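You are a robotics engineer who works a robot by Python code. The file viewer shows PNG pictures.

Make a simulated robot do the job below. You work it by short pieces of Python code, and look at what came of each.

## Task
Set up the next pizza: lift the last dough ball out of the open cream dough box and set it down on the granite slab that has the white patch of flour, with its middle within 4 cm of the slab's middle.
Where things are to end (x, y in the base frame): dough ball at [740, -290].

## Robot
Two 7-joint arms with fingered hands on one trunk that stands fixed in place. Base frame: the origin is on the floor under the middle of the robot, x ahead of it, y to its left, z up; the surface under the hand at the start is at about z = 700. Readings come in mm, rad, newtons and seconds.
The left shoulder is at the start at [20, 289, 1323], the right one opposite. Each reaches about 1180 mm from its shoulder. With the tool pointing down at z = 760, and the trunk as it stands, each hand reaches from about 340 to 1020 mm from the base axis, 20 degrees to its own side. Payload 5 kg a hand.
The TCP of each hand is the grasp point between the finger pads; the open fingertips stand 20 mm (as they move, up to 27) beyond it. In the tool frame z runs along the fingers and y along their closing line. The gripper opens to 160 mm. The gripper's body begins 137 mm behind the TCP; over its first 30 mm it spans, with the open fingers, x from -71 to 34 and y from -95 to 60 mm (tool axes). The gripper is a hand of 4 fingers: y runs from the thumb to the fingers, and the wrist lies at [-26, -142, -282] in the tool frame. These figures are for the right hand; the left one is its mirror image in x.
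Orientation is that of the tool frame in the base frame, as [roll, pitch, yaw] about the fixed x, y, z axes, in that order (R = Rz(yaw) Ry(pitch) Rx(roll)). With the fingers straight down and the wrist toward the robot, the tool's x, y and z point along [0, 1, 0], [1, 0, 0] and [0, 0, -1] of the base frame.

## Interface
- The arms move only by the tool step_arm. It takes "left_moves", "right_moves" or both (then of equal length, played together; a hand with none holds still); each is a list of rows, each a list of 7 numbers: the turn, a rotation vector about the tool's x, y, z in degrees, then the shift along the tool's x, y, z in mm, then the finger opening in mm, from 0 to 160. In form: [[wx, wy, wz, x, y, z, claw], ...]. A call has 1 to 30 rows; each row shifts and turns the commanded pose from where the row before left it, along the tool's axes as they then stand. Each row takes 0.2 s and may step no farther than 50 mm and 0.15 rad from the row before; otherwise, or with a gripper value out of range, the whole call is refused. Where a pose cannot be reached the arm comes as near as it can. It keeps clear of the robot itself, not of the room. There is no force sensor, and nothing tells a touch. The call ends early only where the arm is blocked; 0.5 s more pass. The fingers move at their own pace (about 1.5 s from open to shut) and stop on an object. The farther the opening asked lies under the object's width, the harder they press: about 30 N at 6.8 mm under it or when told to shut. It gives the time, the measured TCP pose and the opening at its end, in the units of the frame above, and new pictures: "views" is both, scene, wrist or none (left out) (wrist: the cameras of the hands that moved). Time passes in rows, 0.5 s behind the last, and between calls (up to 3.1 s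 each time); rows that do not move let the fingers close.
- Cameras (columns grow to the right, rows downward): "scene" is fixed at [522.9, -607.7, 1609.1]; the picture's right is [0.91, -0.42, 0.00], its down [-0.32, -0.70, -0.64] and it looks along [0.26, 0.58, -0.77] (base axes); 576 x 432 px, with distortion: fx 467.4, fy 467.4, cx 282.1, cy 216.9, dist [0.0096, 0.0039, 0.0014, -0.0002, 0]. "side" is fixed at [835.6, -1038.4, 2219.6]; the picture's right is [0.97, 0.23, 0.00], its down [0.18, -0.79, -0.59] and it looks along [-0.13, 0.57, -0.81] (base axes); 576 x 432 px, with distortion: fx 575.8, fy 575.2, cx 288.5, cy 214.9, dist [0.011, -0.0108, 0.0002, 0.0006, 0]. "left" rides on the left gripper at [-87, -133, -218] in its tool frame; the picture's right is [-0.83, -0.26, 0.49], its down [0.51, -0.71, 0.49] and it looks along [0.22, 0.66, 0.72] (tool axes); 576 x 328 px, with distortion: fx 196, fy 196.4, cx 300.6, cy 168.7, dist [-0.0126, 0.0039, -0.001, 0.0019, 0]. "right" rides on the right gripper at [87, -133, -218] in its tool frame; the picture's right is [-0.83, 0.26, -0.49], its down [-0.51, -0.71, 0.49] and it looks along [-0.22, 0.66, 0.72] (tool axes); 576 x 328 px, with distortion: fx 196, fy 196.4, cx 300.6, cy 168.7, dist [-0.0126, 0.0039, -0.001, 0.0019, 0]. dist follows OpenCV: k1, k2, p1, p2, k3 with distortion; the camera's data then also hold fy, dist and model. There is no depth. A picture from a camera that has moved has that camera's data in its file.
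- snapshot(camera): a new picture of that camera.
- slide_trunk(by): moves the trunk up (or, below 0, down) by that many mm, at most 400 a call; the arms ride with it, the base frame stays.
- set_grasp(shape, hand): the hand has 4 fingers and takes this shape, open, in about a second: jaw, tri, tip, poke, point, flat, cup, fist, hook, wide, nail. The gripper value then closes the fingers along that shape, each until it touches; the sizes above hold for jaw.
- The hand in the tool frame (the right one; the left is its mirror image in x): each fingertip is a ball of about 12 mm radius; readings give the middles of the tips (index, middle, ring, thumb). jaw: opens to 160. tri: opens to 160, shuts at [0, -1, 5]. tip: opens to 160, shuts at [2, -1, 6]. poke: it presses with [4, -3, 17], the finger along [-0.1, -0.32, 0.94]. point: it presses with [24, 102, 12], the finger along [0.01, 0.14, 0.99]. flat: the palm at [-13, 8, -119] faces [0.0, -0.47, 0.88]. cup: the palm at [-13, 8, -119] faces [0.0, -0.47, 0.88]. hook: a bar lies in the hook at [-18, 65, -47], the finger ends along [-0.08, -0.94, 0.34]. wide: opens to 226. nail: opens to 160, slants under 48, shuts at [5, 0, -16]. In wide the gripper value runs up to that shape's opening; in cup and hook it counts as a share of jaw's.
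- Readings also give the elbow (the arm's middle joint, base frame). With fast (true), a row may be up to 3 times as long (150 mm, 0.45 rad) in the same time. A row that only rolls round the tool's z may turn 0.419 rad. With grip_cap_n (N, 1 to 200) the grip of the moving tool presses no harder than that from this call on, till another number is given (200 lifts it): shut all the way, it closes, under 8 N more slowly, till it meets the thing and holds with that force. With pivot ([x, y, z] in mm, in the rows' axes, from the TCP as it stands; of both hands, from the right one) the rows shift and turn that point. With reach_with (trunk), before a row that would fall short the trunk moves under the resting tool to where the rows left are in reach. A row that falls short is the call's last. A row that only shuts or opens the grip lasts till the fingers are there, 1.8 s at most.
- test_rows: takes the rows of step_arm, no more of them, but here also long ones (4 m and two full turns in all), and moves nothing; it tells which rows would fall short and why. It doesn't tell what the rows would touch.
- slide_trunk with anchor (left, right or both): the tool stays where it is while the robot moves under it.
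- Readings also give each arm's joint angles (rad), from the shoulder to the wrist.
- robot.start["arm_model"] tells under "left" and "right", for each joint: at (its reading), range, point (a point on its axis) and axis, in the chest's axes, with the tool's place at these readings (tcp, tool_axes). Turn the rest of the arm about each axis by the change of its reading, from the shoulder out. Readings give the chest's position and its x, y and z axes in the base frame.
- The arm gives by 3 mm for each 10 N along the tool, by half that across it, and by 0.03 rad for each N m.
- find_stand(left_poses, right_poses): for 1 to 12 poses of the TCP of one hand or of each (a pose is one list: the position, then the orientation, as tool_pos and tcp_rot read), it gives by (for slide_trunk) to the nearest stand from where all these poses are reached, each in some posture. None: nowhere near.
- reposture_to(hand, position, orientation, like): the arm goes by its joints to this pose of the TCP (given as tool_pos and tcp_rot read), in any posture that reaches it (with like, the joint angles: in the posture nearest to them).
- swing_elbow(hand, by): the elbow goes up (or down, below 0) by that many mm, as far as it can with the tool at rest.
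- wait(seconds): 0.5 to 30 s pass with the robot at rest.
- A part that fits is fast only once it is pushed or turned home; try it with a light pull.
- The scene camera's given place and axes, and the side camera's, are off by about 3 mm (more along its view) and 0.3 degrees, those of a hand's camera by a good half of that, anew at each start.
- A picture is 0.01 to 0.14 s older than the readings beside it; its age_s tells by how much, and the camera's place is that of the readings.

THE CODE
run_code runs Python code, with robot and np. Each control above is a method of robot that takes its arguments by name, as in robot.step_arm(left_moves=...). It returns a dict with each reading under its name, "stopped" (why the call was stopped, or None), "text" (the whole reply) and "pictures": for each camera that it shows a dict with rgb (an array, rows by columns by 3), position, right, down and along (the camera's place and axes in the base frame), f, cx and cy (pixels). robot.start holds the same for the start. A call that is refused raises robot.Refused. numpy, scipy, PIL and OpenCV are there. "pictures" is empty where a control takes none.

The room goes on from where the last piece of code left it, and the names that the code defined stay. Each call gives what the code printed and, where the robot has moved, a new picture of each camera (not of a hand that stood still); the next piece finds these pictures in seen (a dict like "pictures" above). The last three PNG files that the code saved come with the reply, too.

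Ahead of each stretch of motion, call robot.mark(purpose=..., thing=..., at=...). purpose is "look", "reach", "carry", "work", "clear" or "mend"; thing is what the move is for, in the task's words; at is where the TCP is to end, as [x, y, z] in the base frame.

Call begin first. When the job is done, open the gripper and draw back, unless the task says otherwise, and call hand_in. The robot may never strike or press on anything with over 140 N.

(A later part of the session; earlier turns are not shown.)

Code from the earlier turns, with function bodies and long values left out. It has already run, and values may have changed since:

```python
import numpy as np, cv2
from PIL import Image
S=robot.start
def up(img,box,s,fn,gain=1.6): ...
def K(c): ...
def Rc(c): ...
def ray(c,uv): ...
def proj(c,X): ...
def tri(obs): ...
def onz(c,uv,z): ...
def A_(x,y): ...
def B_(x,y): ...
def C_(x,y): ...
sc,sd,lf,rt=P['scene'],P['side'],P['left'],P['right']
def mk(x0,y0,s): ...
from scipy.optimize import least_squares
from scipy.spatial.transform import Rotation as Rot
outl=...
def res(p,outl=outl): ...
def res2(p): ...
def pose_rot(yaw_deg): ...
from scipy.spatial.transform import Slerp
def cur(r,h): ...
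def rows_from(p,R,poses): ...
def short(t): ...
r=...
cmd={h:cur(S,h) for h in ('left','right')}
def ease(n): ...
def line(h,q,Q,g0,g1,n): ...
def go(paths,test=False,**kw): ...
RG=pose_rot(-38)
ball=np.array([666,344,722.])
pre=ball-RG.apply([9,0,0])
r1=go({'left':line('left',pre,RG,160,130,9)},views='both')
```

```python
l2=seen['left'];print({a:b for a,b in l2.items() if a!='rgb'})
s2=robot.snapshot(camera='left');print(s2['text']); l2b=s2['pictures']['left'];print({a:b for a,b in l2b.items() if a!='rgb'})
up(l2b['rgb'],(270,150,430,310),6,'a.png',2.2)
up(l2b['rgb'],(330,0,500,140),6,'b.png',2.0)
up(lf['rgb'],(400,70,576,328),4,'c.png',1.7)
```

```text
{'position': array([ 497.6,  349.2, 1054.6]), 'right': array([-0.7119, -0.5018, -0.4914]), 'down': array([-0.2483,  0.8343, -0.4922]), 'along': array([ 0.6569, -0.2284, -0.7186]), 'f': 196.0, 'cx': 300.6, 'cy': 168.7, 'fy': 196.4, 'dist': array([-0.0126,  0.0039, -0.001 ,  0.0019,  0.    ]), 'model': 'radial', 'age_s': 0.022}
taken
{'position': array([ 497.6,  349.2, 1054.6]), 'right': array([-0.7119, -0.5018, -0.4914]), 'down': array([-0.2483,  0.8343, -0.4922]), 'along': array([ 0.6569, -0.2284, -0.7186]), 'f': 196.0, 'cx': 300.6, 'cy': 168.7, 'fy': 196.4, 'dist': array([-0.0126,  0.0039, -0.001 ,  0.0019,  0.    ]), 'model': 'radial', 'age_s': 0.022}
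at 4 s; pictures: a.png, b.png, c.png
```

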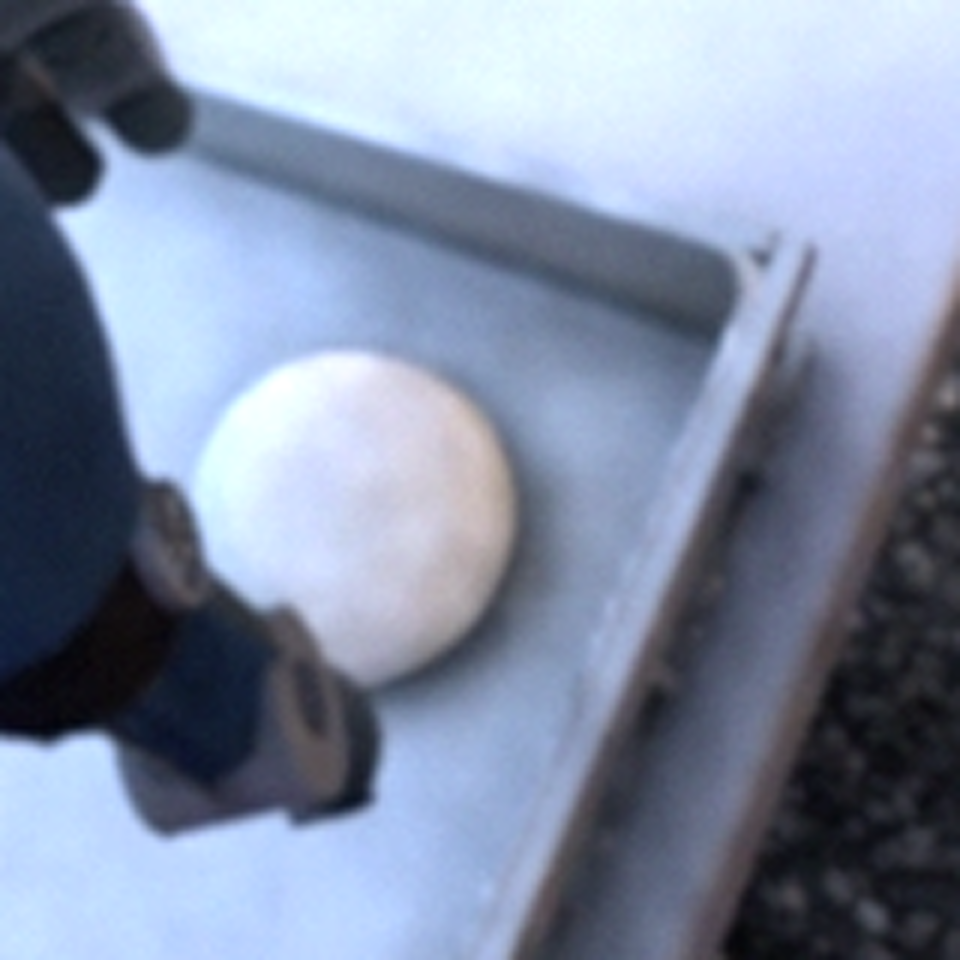

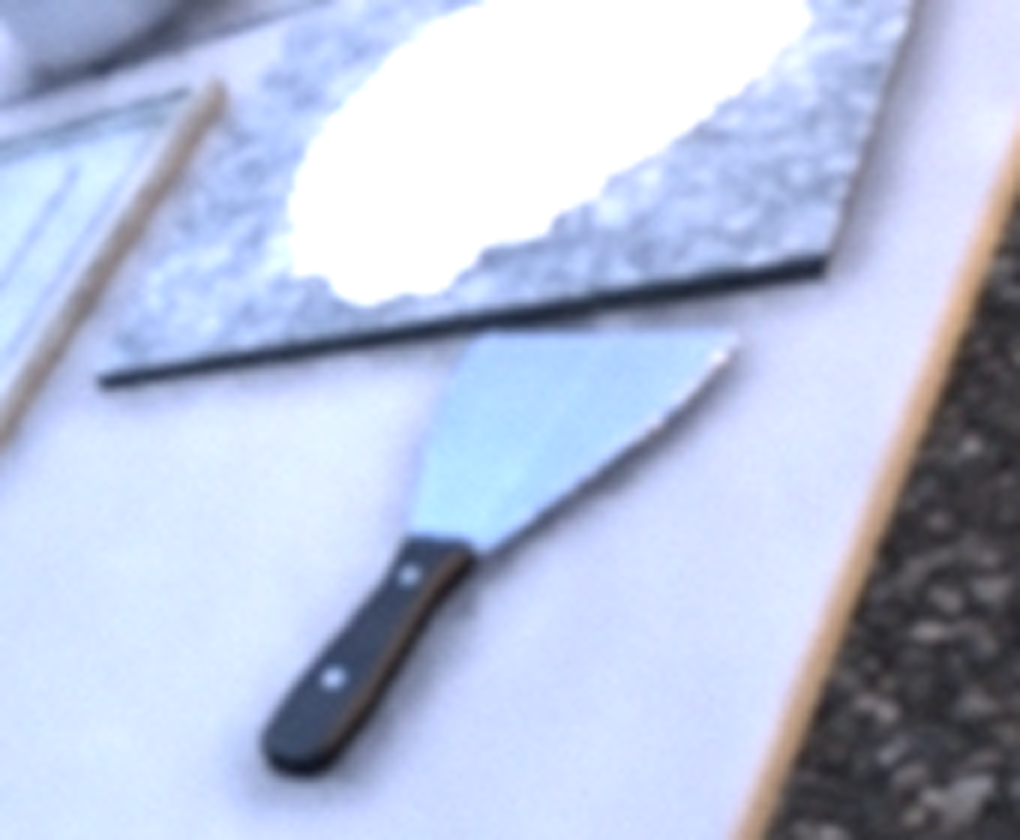

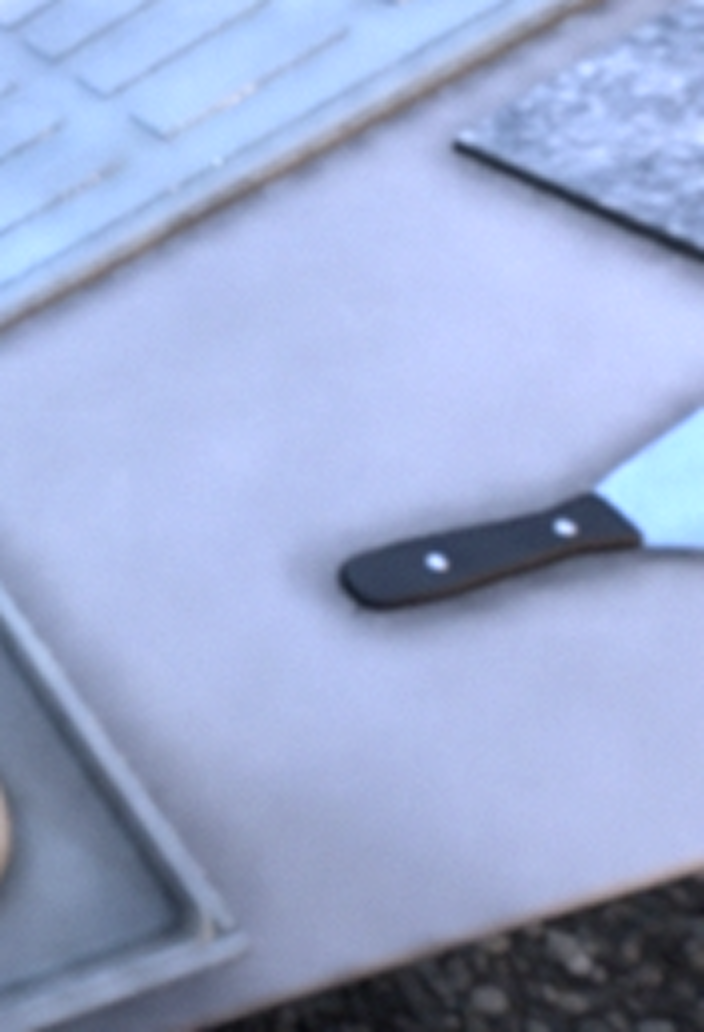

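```python
a2=mk(270,150,6);b2=mk(330,0,6);c2=mk(400,70,4)
aS=mk(190,250,4);bS=mk(230,230,6);cR=mk(90,130,4)
cams={'sc':sc,'sd':sd,'l1':lf,'l2':l2b,'rt':rt}
pts={
'rivet1':{'l1':c2(436,562),'l2':b2(333,678),'rt':cR(148,178)},
'rivet2':{'l1':c2(565,526),'l2':b2(409,574),'rt':cR(232,237)},
'slabNL':{'sc':aS(110,321),'sd':bS(258,190),'rt':cR(429,533),'l2':b2(828,254)},
'slabFL':{'sc':aS(590,88),'sd':bS(842,275),'rt':cR(650,112),'l2':b2(98,374),'l1':c2(453,139)},
'slabFR':{'sc':aS(913,549),'sd':bS(780,831)},
'slabNR':{'sd':bS(141,727),'rt':cR(912,703)},
'scr1':{'sc':aS(115,251),'sd':bS(309,145),'rt':cR(378,471),'l2':b2(738,332)},
'scr2':{'sc':aS(285,208),'sd':bS(480,198),'rt':cR(505,326),'l2':b2(476,332)},
'rimFR':{'sc':A_(1010,347),'sd':B_(983,570),'l1':C_(370,88)},
'rimNR':{'sd':B_(130,437),'l1':C_(888,825),'l2':a2(808,238)},
'rimNL':{'sc':A_(92,277),'sd':B_(224,90)},
'rimFL':{'sc':A_(792,90),'sd':B_(1001,201)},
'footFR':{'sc':A_(997,405),'sd':B_(956,620)},
}
ol={'sc':outl[0][1],'sd':outl[1][1],'l1':outl[2][1],'l2':[a2(*p) for p in [(195,480),(230,410),(290,362),(350,348),(420,368),(485,420),(517,500),(505,580),(460,642),(385,686)]]}
grp={'sc':0,'sd':1,'l1':2,'l2':2,'rt':3}
def adj(c,d):
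    c=dict(c);R=Rc(c);R2=Rot.from_rotvec(np.radians(d[:3])).as_matrix()@R
    c['position']=np.array(c['position'])+R.T@d[3:6];c['right'],c['down'],c['along']=R2;return c
names=list(pts)
X0=np.array([tri([(cams[k],uv) for k,uv in pts[n].items()])[0] for n in names])
sig=np.array([[.3,.3,.3,3,3,5]]*2+[[.17,.17,.17,1.7,1.7,2.5]]*2)
def F(p):
    D=p[:24].reshape(4,6);B=p[24:29];X=p[29:].reshape(-1,3)
    cs={k:adj(c,D[grp[k]]) for k,c in cams.items()}
    r=list((D/sig).ravel())
    for n,x in zip(names,X):
        for k,uv in pts[n].items(): r+=list((proj(cs[k],x)[0]-uv)/0.5)
    r+=list(res(B,[(cs[k],v) for k,v in ol.items()])/2.0)
    zs=[X[names.index(n),2] for n in ('slabNL','slabFL','slabFR','slabNR')];r+=list((zs-np.mean(zs))/0.5)
    zs=[X[names.index(n),2] for n in ('rimFR','rimNR','rimNL','rimFL')];r+=list((zs-np.mean(zs))/1.5)
    return np.array(r)
f=least_squares(F,np.r_[np.zeros(24),[666,344,722,49,31],X0.ravel()],loss='soft_l1')
D=f.x[:24].reshape(4,6);print(D.round(2));print('ball',f.x[24:29].round(1))
for n,x,x0 in zip(names,f.x[29:].reshape(-1,3),X0):print(n,x.round(1),x0)
print(np.abs(f.fun).max(),np.sqrt((f.fun**2).mean()))
cs={k:adj(c,D[grp[k]]) for k,c in cams.items()}
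print('ball from left cam only',least_squares(lambda p:res(p,[(cams[k],ol[k]) for k in('l1','l2')]),[666,344,722,49,31]).x)
# slab thickness
Xs=f.x[29:].reshape(-1,3)
for dz in (8,10,12,15): print(dz,(proj(cs['l2'],Xs[2]-[0,0,dz])[0]-[330,0]+.5)*6-.5)
# inner rim edges and floor line
for z in (750,756,762):
    print(z,'near wall inner',[onz(cs['l2'],a2(*p),z) for p in [(735,300),(620,600),(490,920)]],'right wall inner',[onz(cs['l2'],a2(*p),z) for p in [(220,92),(730,255)]])
for z in (692,696,700,704):
    print(z,'floor line',[onz(cs['l2'],a2(*p),z) for p in [(200,158),(705,338)]],[onz(cs['l1'],C_(*p),z) for p in [(400,155),(812,800)]])
```

```text
[[ 2.000e-02  7.000e-02  6.000e-02  9.000e-02 -1.180e+00  1.880e+00]
 [-1.800e-01 -0.000e+00 -6.000e-02  2.700e-01 -8.200e-01  1.043e+01]
 [-2.000e-02 -1.400e-01  1.000e-02  2.140e+00  2.700e-01 -2.250e+00]
 [ 5.000e-02 -8.000e-02  1.100e-01  1.880e+00  6.600e-01 -3.900e-01]]
ball [663.4 342.4 718.8  49.7  30.8]
rivet1 [672.5  56.7 717.9] [674.6  59.9 718.6]
rivet2 [664.7   7.3 719.1] [666.8  10.5 719.5]
slabNL [ 581.4 -153.6  712.4] [ 582.8 -154.   708.3]
slabFL [ 874.9 -134.9  712.7] [ 878.6 -135.1  709.2]
slabFR [ 890.3 -424.6  712.5] [ 894.2 -426.2  700.3]
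slabNR [ 598.  -441.8  712.4] [ 598.8 -445.8  700. ]
scr1 [ 597.6 -117.3  710.8] [ 599.6 -117.9  706.7]
scr2 [ 689.7 -131.6  712.9] [ 692.2 -132.   709.1]
rimFR [1127.2  247.   759.8] [1133.7  250.4  752.4]
rimNR [565.7 234.3 762. ] [568.1 234.2 756.2]
rimNL [559.4 585.8 761.6] [561.7 558.8 779.7]
rimFL [1124.5  594.2  761.6] [1125.4  587.2  764. ]
footFR [1124.1  247.8  705.7] [1127.8  247.1  701.6]
2.0865301993377328 0.5951979338425916
ball from left cam only [666.15255337 344.51373258 719.01096822  49.79318734  34.35735664]
8 [825.18375171 273.59177706]
10 [824.50711965 278.79798944]
12 [823.83528785 283.96913109]
15 [822.83641606 291.66087252]
750 near wall inner [array([578.7, 250. , 750. ]), array([574.4, 329.4, 750. ]), array([571.7, 404. , 750. ])] right wall inner [array([763.9, 239.2, 750. ]), array([584.3, 238.9, 750. ])]
756 near wall inner [array([577. , 251.9, 756. ]), array([572.8, 329.8, 756. ]), array([570.1, 402.9, 756. ])] right wall inner [array([758.6, 241.3, 756. ]), array([582.5, 241.1, 756. ])]
762 near wall inner [array([575.4, 253.9, 762. ]), array([571.3, 330.2, 762. ]), array([568.6, 401.8, 762. ])] right wall inner [array([753.3, 243.5, 762. ]), array([580.7, 243.2, 762. ])]
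692 floor line [array([805.9, 248.7, 692. ]), array([597.9, 245.6, 692. ])] [array([1101.2,  254.4,  692. ]), array([580.3, 253.1, 692. ])]
696 floor line [array([802.5, 249.8, 696. ]), array([596.8, 246.7, 696. ])] [array([1097.4,  254.6,  696. ]), array([580.3, 253.3, 696. ])]
700 floor line [array([799.1, 250.9, 700. ]), array([595.7, 247.9, 700. ])] [array([1093.6,  254.7,  700. ]), array([580.3, 253.4, 700. ])]
704 floor line [array([795.6, 252. , 704. ]), array([594.5, 249. , 704. ])] [array([1089.8,  254.8,  704. ]), array([580.4, 253.5, 704. ])]
at 4 s; pictures: none, as the robot has not moved
```

```python
def res3(p,items,n=2.0):
    C=p[:3];r=[]
    for cam,pp in items:
        for uv in pp:
            o,d=ray(cam,uv);t0=(C-o)@d
            Q=o+np.outer(t0+np.linspace(-50,50,401),d)-C
            cz=np.where(Q[:,2]>0,p[3+1],p[3+2])
            v=((np.hypot(Q[:,0],Q[:,1])/p[3])**n+np.abs(Q[:,2]/cz)**n)**(1/n)
            r.append((v.min()-1)*p[3])
    return np.array(r)
items=[(cs[k],v) for k,v in ol.items()]
for n in (2,2.2,2.5):
    g=least_squares(res3,[664,343,720,50,32,20],args=(items,n),diff_step=1e-4);print(n,g.x.round(1),np.sqrt((g.fun**2).mean()).round(2))
# check the hand's position against the fixed cameras
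p,R=cur(r1,'left')
tips=p+R.apply(np.array(r1['left_fingertips']))
print(tips)
for k,cam,box,fn in (('sc','scene',(120,90,240,190),'a.png'),('sd','side',(295,85,385,170),'b.png')):
    im=seen[cam]['rgb'] if cam in seen else r1['pictures'][cam]['rgb']
    x0,y0,x1,y1=box;s=9
    a=cv2.resize(np.clip(im[y0:y1,x0:x1]*2.0,0,255).astype(np.uint8),None,fx=s,fy=s,interpolation=cv2.INTER_CUBIC)
    for t in tips:
        u=(proj(cs[k],t)[0]-[x0,y0]+.5)*s-.5
        rr=12*cs[k]['f']/((t-cs[k]['position'])@cs[k]['along'])*s
        cv2.circle(a,tuple(int(v) for v in u),int(rr),(255,0,0),1)
    Image.fromarray(a).save(fn)
```

```text
2 [663.7 342.4 713.7  49.9  40.2  -0.8] 1.07
code10:9: RuntimeWarning: invalid value encountered in power
  v=((np.hypot(Q[:,0],Q[:,1])/p[3])**n+np.abs(Q[:,2]/cz)**n)**(1/n)
2.2 [ 6.636e+02  3.423e+02  7.136e+02  4.970e+01  3.750e+01 -3.000e-01] 1.07
2.5 [ 6.636e+02  3.424e+02  7.129e+02  4.960e+01  3.490e+01 -3.000e-01] 1.08
[[711.20590847 280.72656291 830.8793812 ]
 [728.76136202 304.31520943 830.83688537]
 [747.39891815 326.54907602 836.89796434]
 [593.64997212 384.23887843 831.2945464 ]]
at 4 s; pictures: a.png, b.png
```

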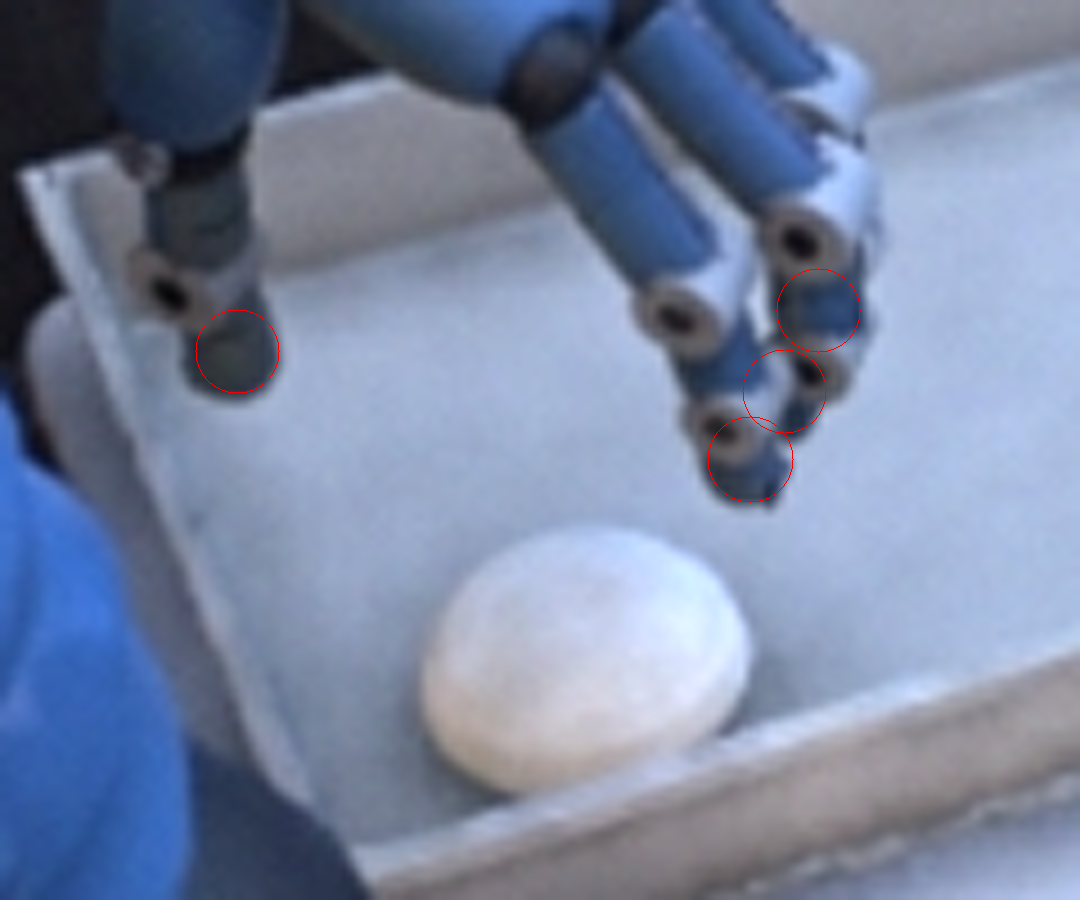

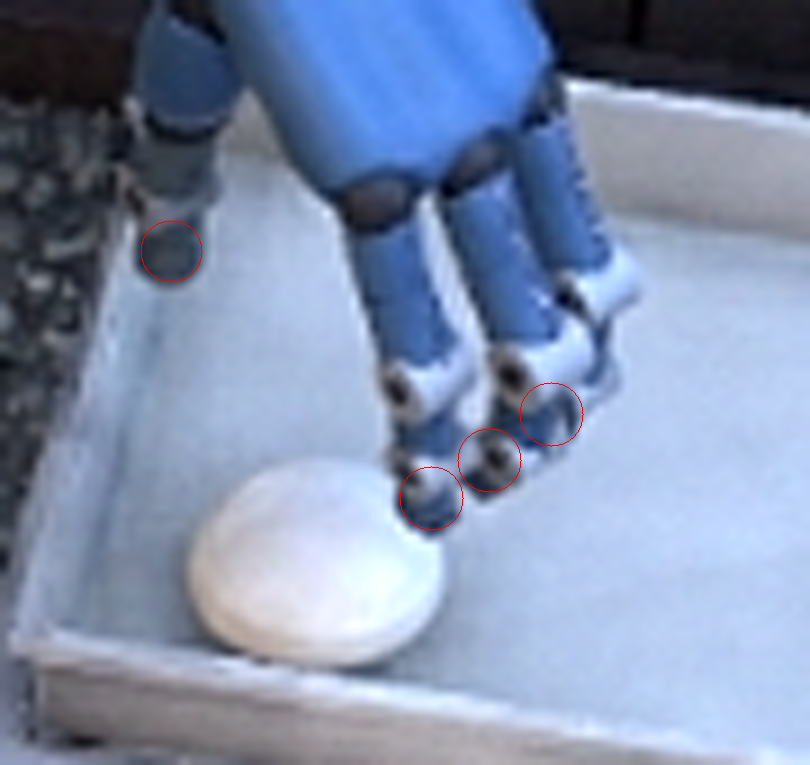

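```python
e=mk(120,90,9);g=mk(295,85,9)
for n,u,v in (('thumb joint',(168,293),(130,187)),('index distal',(722,430),(407,468)),('index mid',(678,315),(397,390)),('middle mid',(800,241),(511,374))):
    X,er=tri([(cs['sc'],e(*u)),(cs['sd'],g(*v))]);print(n,X,R.inv().apply(X-p).round(1),er)
ball=np.array([664.3,343,718.])
for yw in (-38,-42,-45):
    Q=pose_rot(yw);t=ball-Q.apply([8,0,0]);t[2]=724
    print(yw,t.round(1),[ (t+Q.apply(k)).round(0) for k in ([-12,-100,-20],[12,-100,-20],[-22,90,-20],[-22,98,-45])])
```

```text
thumb joint [578.6 380.2 862. ] [-12.5 -88.5 -26.2] [array([-0.7, -0.6]), array([0.3, 0.6])]
index distal [702.5 271.9 852.6] [-22.7  75.8 -16.3] [array([-0.2, -0.3]), array([0.1, 0.2])]
index mid [696.2 268.  896. ] [-29.5  73.3 -59.8] [array([0.1, 0.1]), array([-0. , -0.1])]
middle mid [734.5 282.3 897.8] [  5.2  94.9 -61.4] [array([-0. , -0.1]), array([0. , 0.1])]
-38 [659.4 336.7 724. ] [array([573., 389., 744.]), array([588., 408., 744.]), array([717., 264., 744.]), array([723., 259., 769.])]
-42 [658.9 337.1 724. ] [array([577., 395., 744.]), array([593., 413., 744.]), array([711., 260., 744.]), array([717., 255., 769.])]
-45 [658.6 337.3 724. ] [array([579., 400., 744.]), array([596., 417., 744.]), array([707., 258., 744.]), array([712., 252., 769.])]
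at 4 s; pictures: none, as the robot has not moved
```

```python
RG=pose_rot(-42)
cmd['left']=cur(r1,'left')
grasp=np.array([659.,337.,724.])
p0,R0=cmd['left'];sl=Slerp([0,1],Rot.concatenate([R0,RG]))
path=[]
for s in [0.08,0.27,0.5,0.7,0.85,0.95,1.0]:
    k=min(1,s/0.5)
    q=p0+(grasp-p0)*np.array([k,k,s]);path.append((q,sl(k),130-8*k))
robot.mark(purpose='reach',thing='dough ball',at=grasp.tolist())
r2=go({'left':path},views='both')
def show(r,cam,box,s,fn,gain=2.0):
    up(r['pictures'][cam]['rgb'],box,s,fn,gain)
show(r2,'scene',(125,105,245,205),8,'a.png');show(r2,'side',(290,95,380,180),9,'b.png');show(r2,'left',(220,110,400,320),5,'c.png',2.4)
```

```text
left_moves 7 max step 25.8 2.0
every row is in reach
time: 6.3
left_tool_pos: [656.9, 335.1, 724.8]
left_tcp_rot: [3.14, 0.002, 0.831]
left_gripper_width: 123.9
left_shape: jaw
left_fingertips: [[-10.2, 72.9, 7.3], [19.4, 72.8, 5.3], [48.1, 74.6, 0.0], [0.1, -75.3, 4.7]]
left_joint angles: [1.749, 0.757, 0.494, 1.648, -0.901, 0.042, -0.548]
left_elbow: [359.0, 583.1, 1354.5]
right_tool_pos: [648.4, -229.8, 960.6]
right_tcp_rot: [-3.14, 0.0, 1.574]
right_gripper_width: 159.7
right_shape: jaw
right_fingertips: [[10.9, 90.9, 4.9], [-19.1, 92.1, 6.6], [-47.7, 92.8, 1.0], [0.2, -93.7, 2.6]]
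right_joint angles: [2.419, -0.072, 0.009, 2.136, -0.035, 0.377, 0.108]
right_elbow: [341.6, -255.2, 1635.5]
left joints allow a turn about the tool's z of: [2.618, -6.283]
trunk travel left (down, up): [-325.0, 365.0]
chest position: [19.5, 11.9, 1322.7]
chest axes: [[0.9999, -0.0001, -0.0142], [-0.0001, 1.0, -0.0082], [0.0142, 0.0082, 0.9999]]
Traceback (most recent call last):
  File "code12", line 14, in <module>
    show(r2,'scene',(125,105,245,205),8,'a.png');show(r2,'side',(290,95,380,180),9,'b.png');show(r2,'left',(220,110,400,320),5,'c.png',2.4)
                                                 ~~~~^^^^^^^^^^^^^^^^^^^^^^^^^^^^^^^^^^^^^^
  File "code12", line 13, in show
    up(r['pictures'][cam]['rgb'],box,s,fn,gain)
       ~~~~~~~~~~~~~^^^^^
KeyError: 'side'
at 6 s; pictures: scene, left, side, a.png
```

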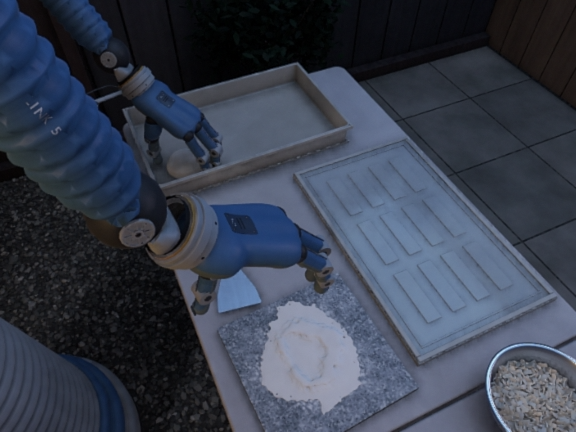

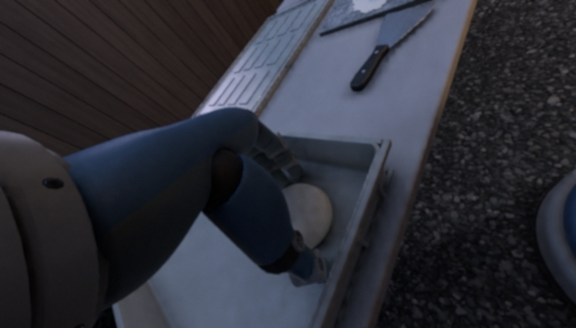

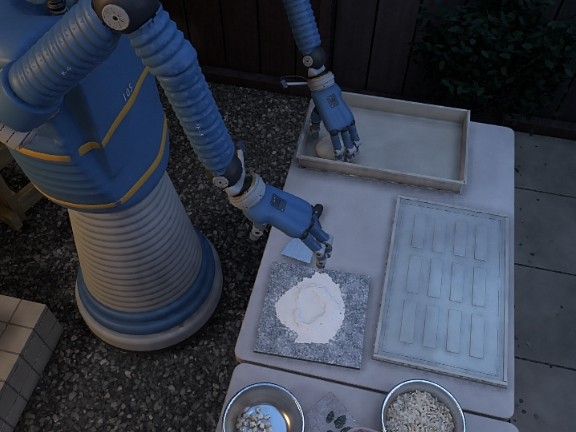

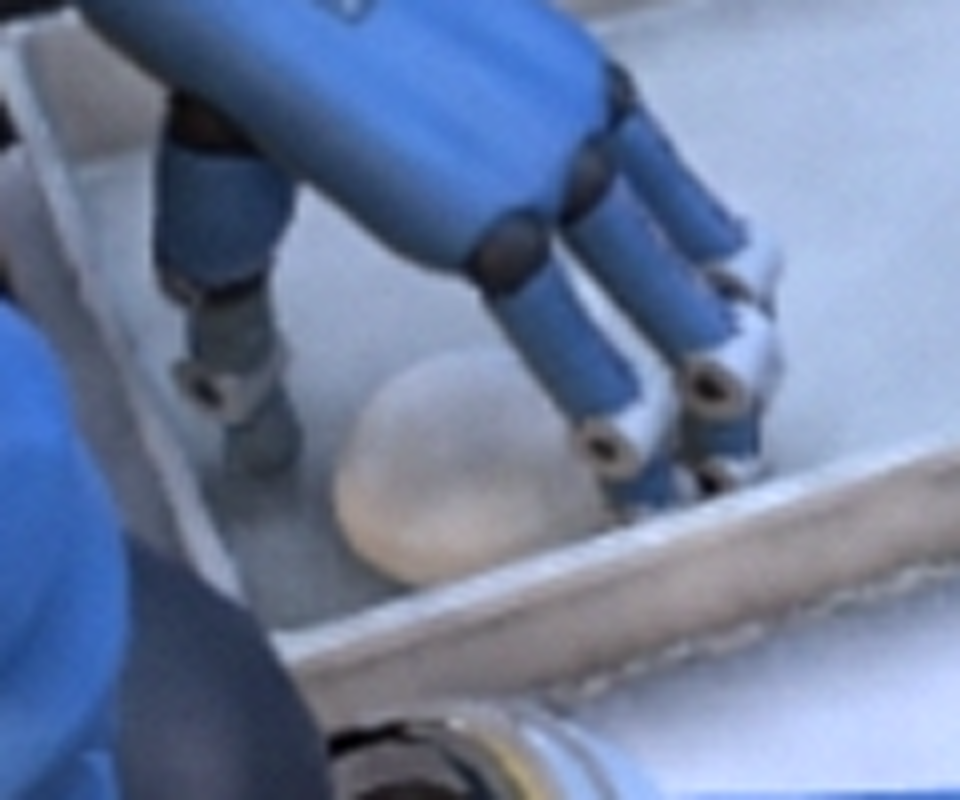

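```python
robot.mark(purpose='reach',thing='dough ball',at=[657.,335.,725.])
r3=robot.step_arm(left_moves=[[0,0,0,0,0,0,0]],grip_cap_n=12,views='both')
print(r3['text'])
def snap(cam): return robot.snapshot(camera=cam)['pictures'][cam]
up(r3['pictures']['scene']['rgb'],(125,105,245,205),8,'a.png',2);up(snap('side')['rgb'],(290,95,380,180),9,'b.png',2);up(r3['pictures']['left']['rgb'],(220,110,400,320),5,'c.png',2.4)
```

```text
time: 8.6
left_tool_pos: [657.3, 334.6, 724.8]
left_tcp_rot: [3.14, 0.002, 0.831]
left_gripper_width: 75.8
left_shape: jaw
left_fingertips: [[-10.2, 46.2, 6.4], [19.4, 50.3, 7.1], [49.8, 39.9, -0.1], [0.0, -57.0, 5.4]]
left_joint angles: [1.749, 0.754, 0.492, 1.646, -0.899, 0.044, -0.548]
left_elbow: [356.8, 584.1, 1351.8]
right_tool_pos: [648.5, -229.9, 960.6]
right_tcp_rot: [-3.14, 0.0, 1.574]
right_gripper_width: 159.7
right_shape: jaw
right_fingertips: [[10.9, 90.9, 4.9], [-19.1, 92.1, 6.6], [-47.7, 92.8, 1.0], [0.2, -93.7, 2.6]]
right_joint angles: [2.419, -0.072, 0.009, 2.136, -0.035, 0.377, 0.108]
right_elbow: [341.6, -255.2, 1635.5]
left joints allow a turn about the tool's z of: [2.618, -6.283]
trunk travel left (down, up): [-325.0, 365.0]
chest position: [19.7, 11.8, 1322.7]
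chest axes: [[0.9999, -0.0001, -0.0143], [0.0, 1.0, -0.0081], [0.0143, 0.0081, 0.9999]]
at 9 s; pictures: scene, left, side, a.png, b.png, c.png
```

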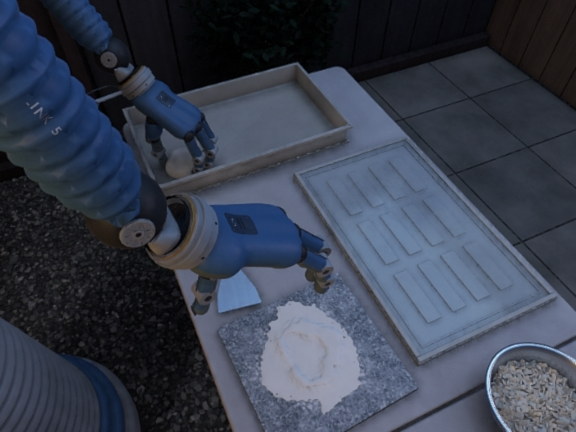

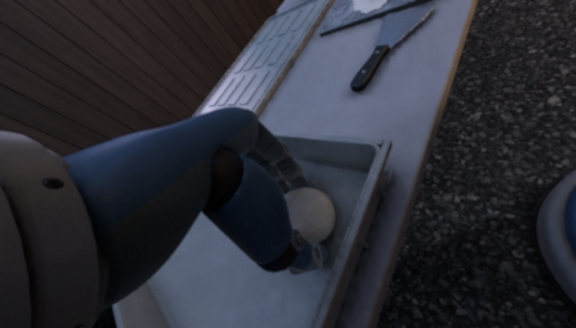

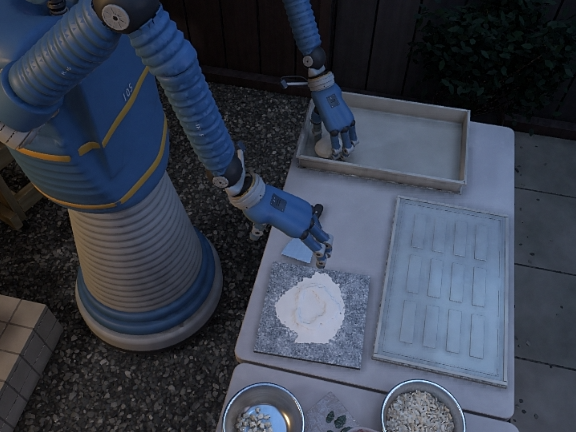

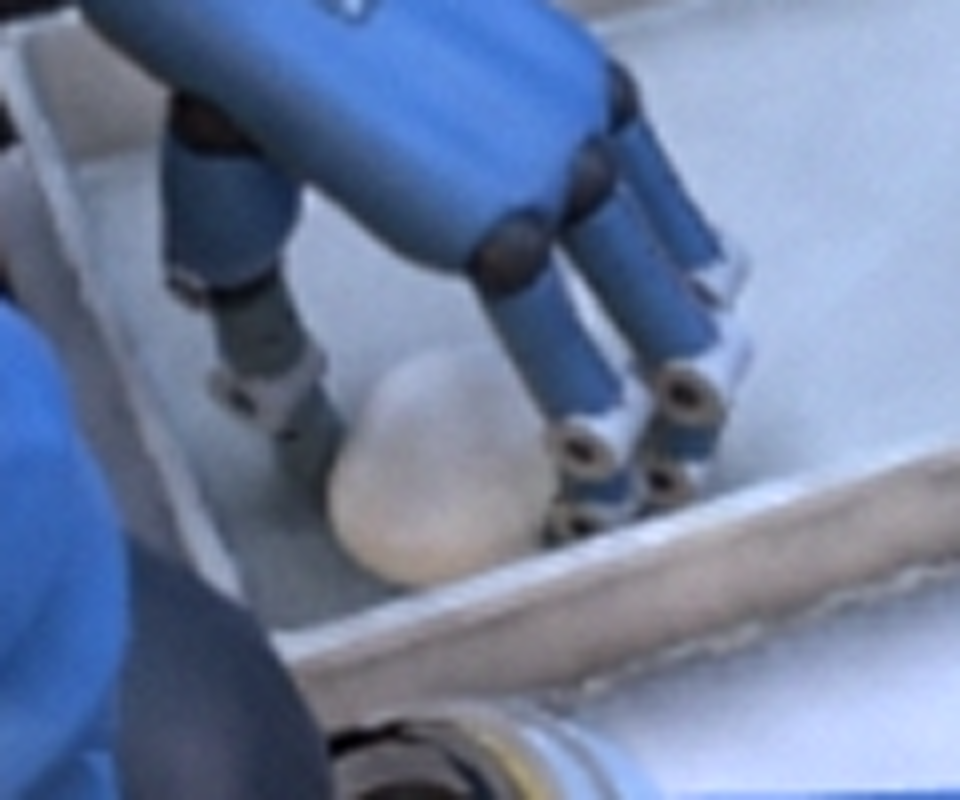

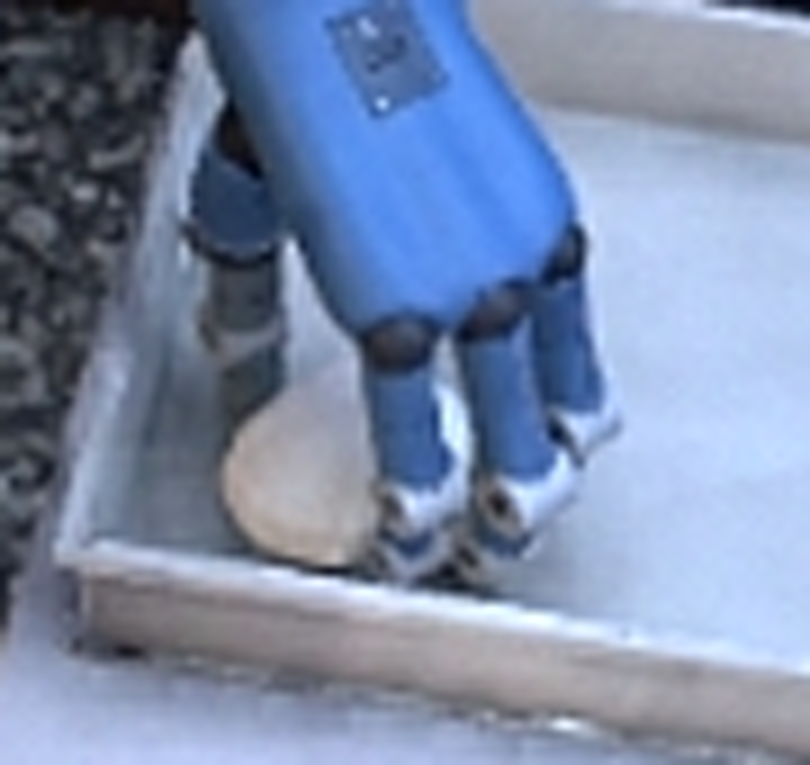

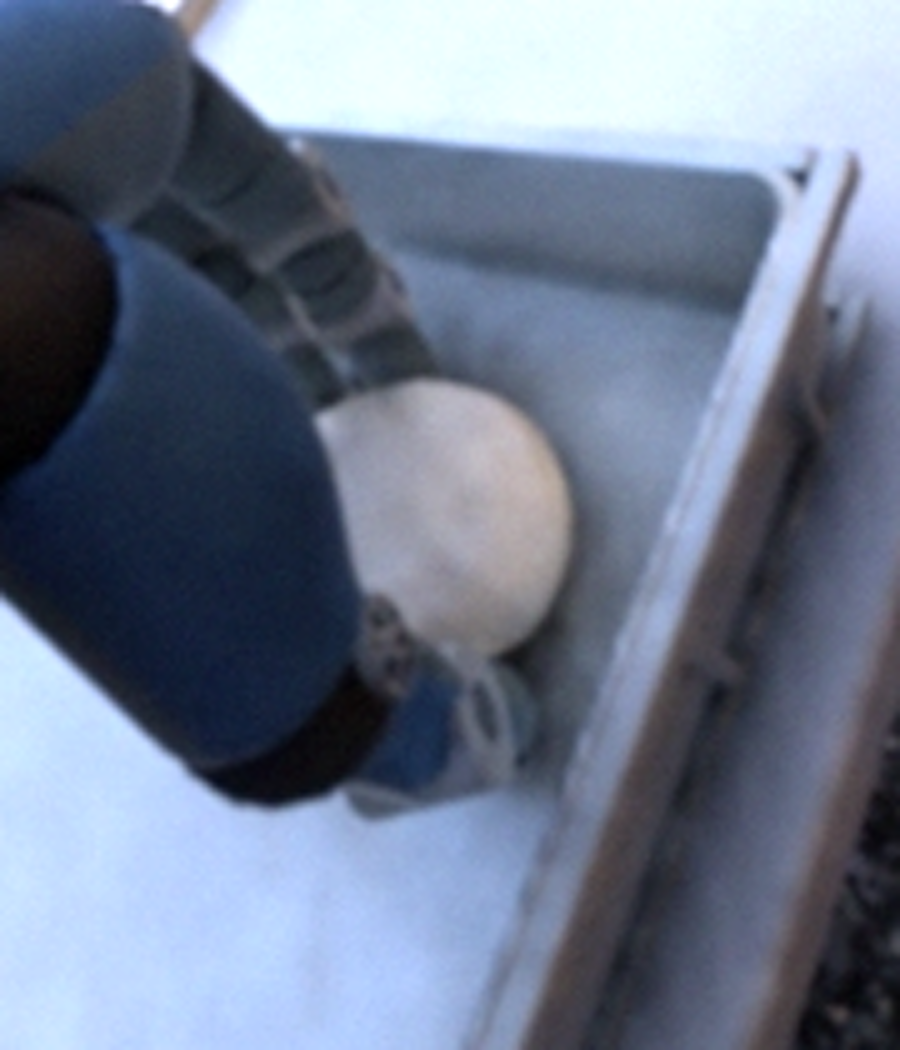

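```python
cmd['left']=cur(r3,'left');cmd['right']=cur(r3,'right')
RG=cmd['left'][1]
n=10
L=line('left',[660,333,825],RG,0,0,n)
Rr=line('right',[630,-515,985],cmd['right'][1],160,160,n)
# check that the carry is in reach with the right hand at its new place
full=L+[(np.array([734,-297,815.]),pose_rot(-42),0),(np.array([734,-297,730.]),pose_rot(-42),0),(np.array([734,-297,880.]),pose_rot(-42),0)]
t=robot.test_rows(left_moves=rows_from(*cmd['left'],full),right_moves=rows_from(*cmd['right'],Rr+[Rr[-1]]*3));print(short(t['text']))
if t['text'].startswith('every row'):
    robot.mark(purpose='carry',thing='dough ball',at=[734.,-297.,734.])
    r4=go({'left':L,'right':Rr},views='both')
    up(r4['pictures']['scene']['rgb'],(115,70,255,205),7,'a.png',2);up(snap('side')['rgb'],(285,75,385,180),8,'b.png',2);up(r4['pictures']['left']['rgb'],(220,110,400,320),5,'c.png',2.4)
```

```text
every row is in reach
left_moves 10 max step 15.5 0.0
right_moves 10 max step 44.3 0.0
every row is in reach
time: 12.5
left_tool_pos: [662.7, 335.1, 822.0]
left_tcp_rot: [3.142, 0.004, 0.831]
left_gripper_width: 23.3
left_shape: jaw
left_fingertips: [[-10.5, 15.1, 7.3], [20.0, 15.5, 7.1], [49.3, 10.6, 1.1], [-1.8, -43.6, 4.9]]
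left_joint angles: [1.995, 0.766, 0.393, 1.766, -0.871, -0.035, -0.499]
left_elbow: [336.5, 589.0, 1430.3]
right_tool_pos: [629.6, -515.9, 987.7]
right_tcp_rot: [-3.14, 0.0, 1.574]
right_gripper_width: 159.8
right_shape: jaw
right_fingertips: [[10.9, 90.9, 4.9], [-19.1, 92.1, 6.6], [-47.7, 92.8, 1.0], [0.2, -93.7, 2.6]]
right_joint angles: [2.588, 0.579, -0.271, 2.005, -0.496, 0.148, -0.136]
right_elbow: [242.7, -540.1, 1620.6]
left joints allow a turn about the tool's z of: [2.793, -1.571]
right joints allow a turn about the tool's z of: [1.222, -3.316]
trunk travel left (down, up): [-325.0, 365.0]
chest position: [18.7, 8.4, 1323.9]
chest axes: [[0.9999, 0.0, -0.014], [-0.0001, 1.0, -0.0061], [0.014, 0.0061, 0.9999]]
at 13 s; pictures: scene, right, left, side, a.png, b.png, c.png
```

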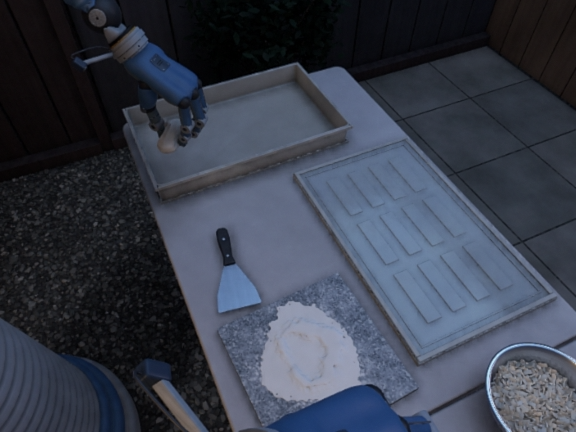

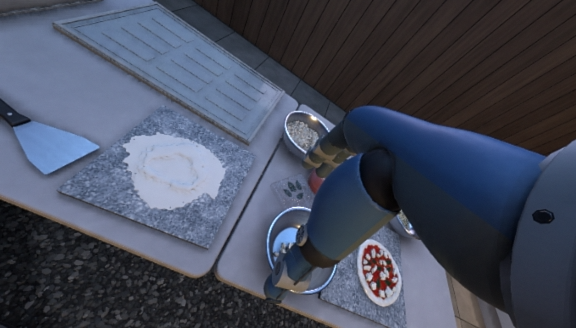

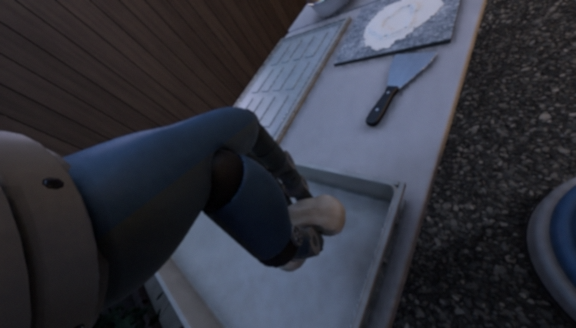

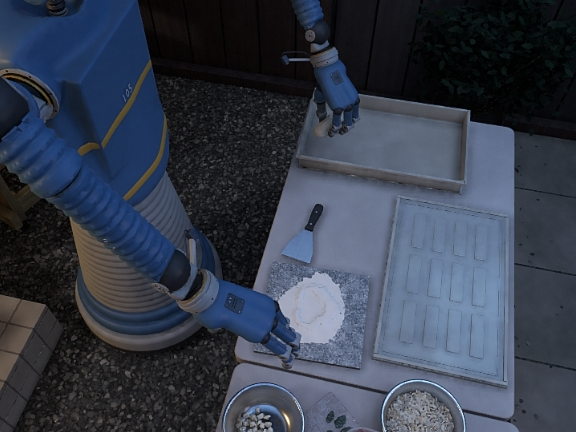

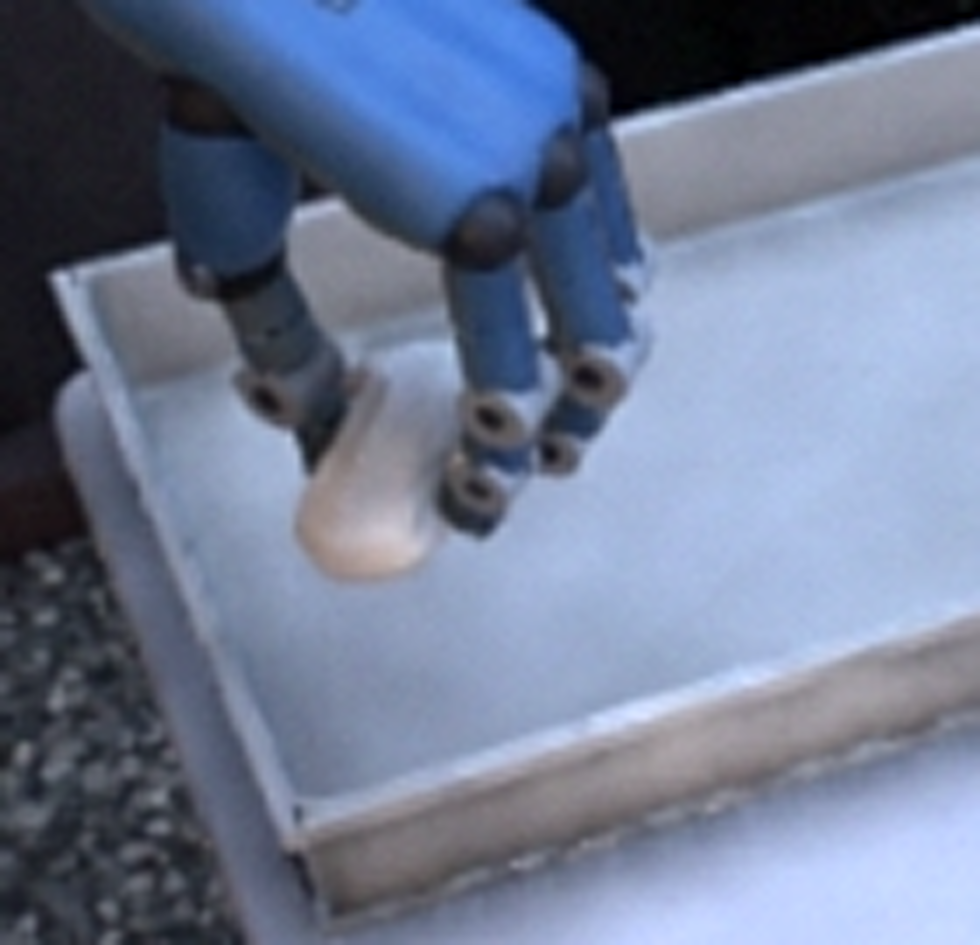

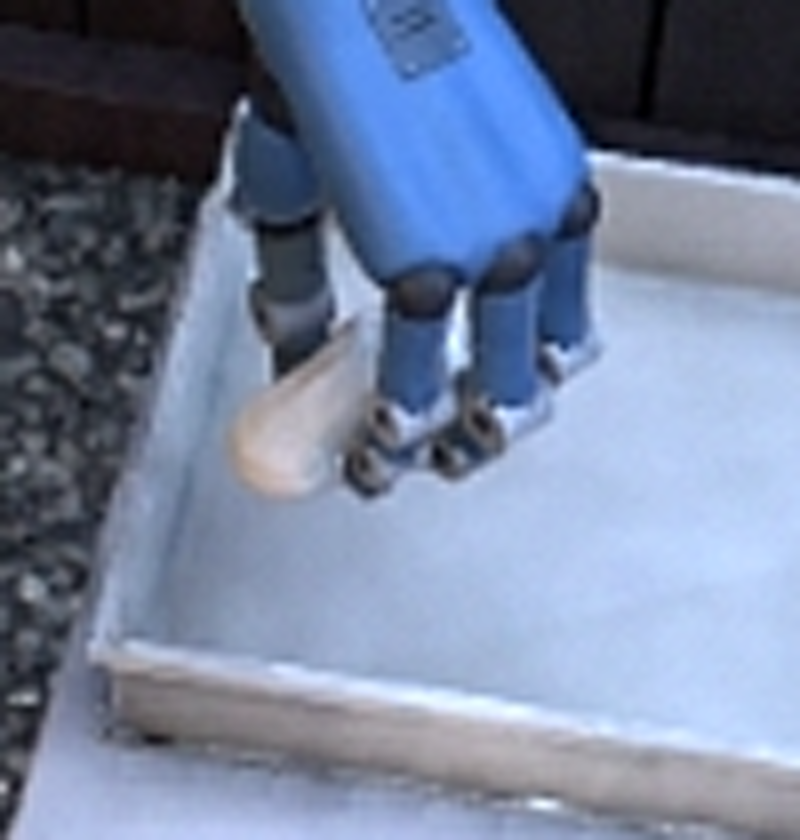

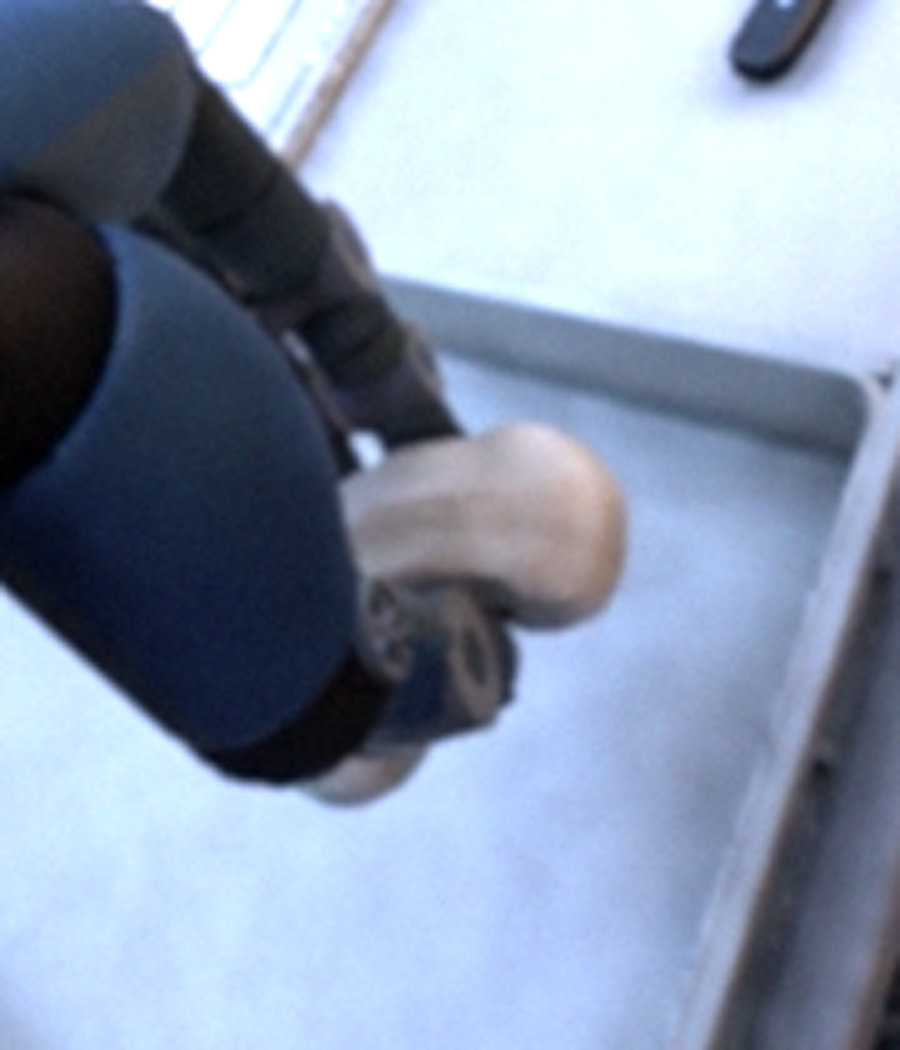

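```python
e=mk(115,70,7);g=mk(285,75,8);h_=mk(220,110,5)
l4=adj(r4['pictures']['left'],D[2])
p,R=cur(r4,'left')
X,er=tri([(cs['sc'],e(365,522)),(cs['sd'],g(285,445)),(l4,h_(540,525))]);print('near lobe',X,R.inv().apply(X-p).round(1),er)
for z in (810,815,822):
    Y=onz(l4,h_(350,715),z);print('far lobe',z,Y,R.inv().apply(Y-p).round(1))
rt4=adj(seen['right'],D[3])
up(seen['right']['rgb'],(40,90,270,260),5,'a.png',1.2)
up(seen['scene']['rgb'],(200,260,430,432),5,'b.png',1.2)
```

```text
near lobe [627.8 325.2 812.8] [-30.8 -19.1   9.3] [array([0.1, 0.4]), array([-0.4, -0.1]), array([-1.4, -0. ])]
far lobe 810 [655.4 388.6 810. ] [ 34.6 -41.5  11.9]
far lobe 815 [652.1 388.  815. ] [ 32.  -43.5   6.9]
far lobe 822 [647.6 387.1 822. ] [ 28.2 -46.2  -0.1]
at 13 s; pictures: a.png, b.png
```

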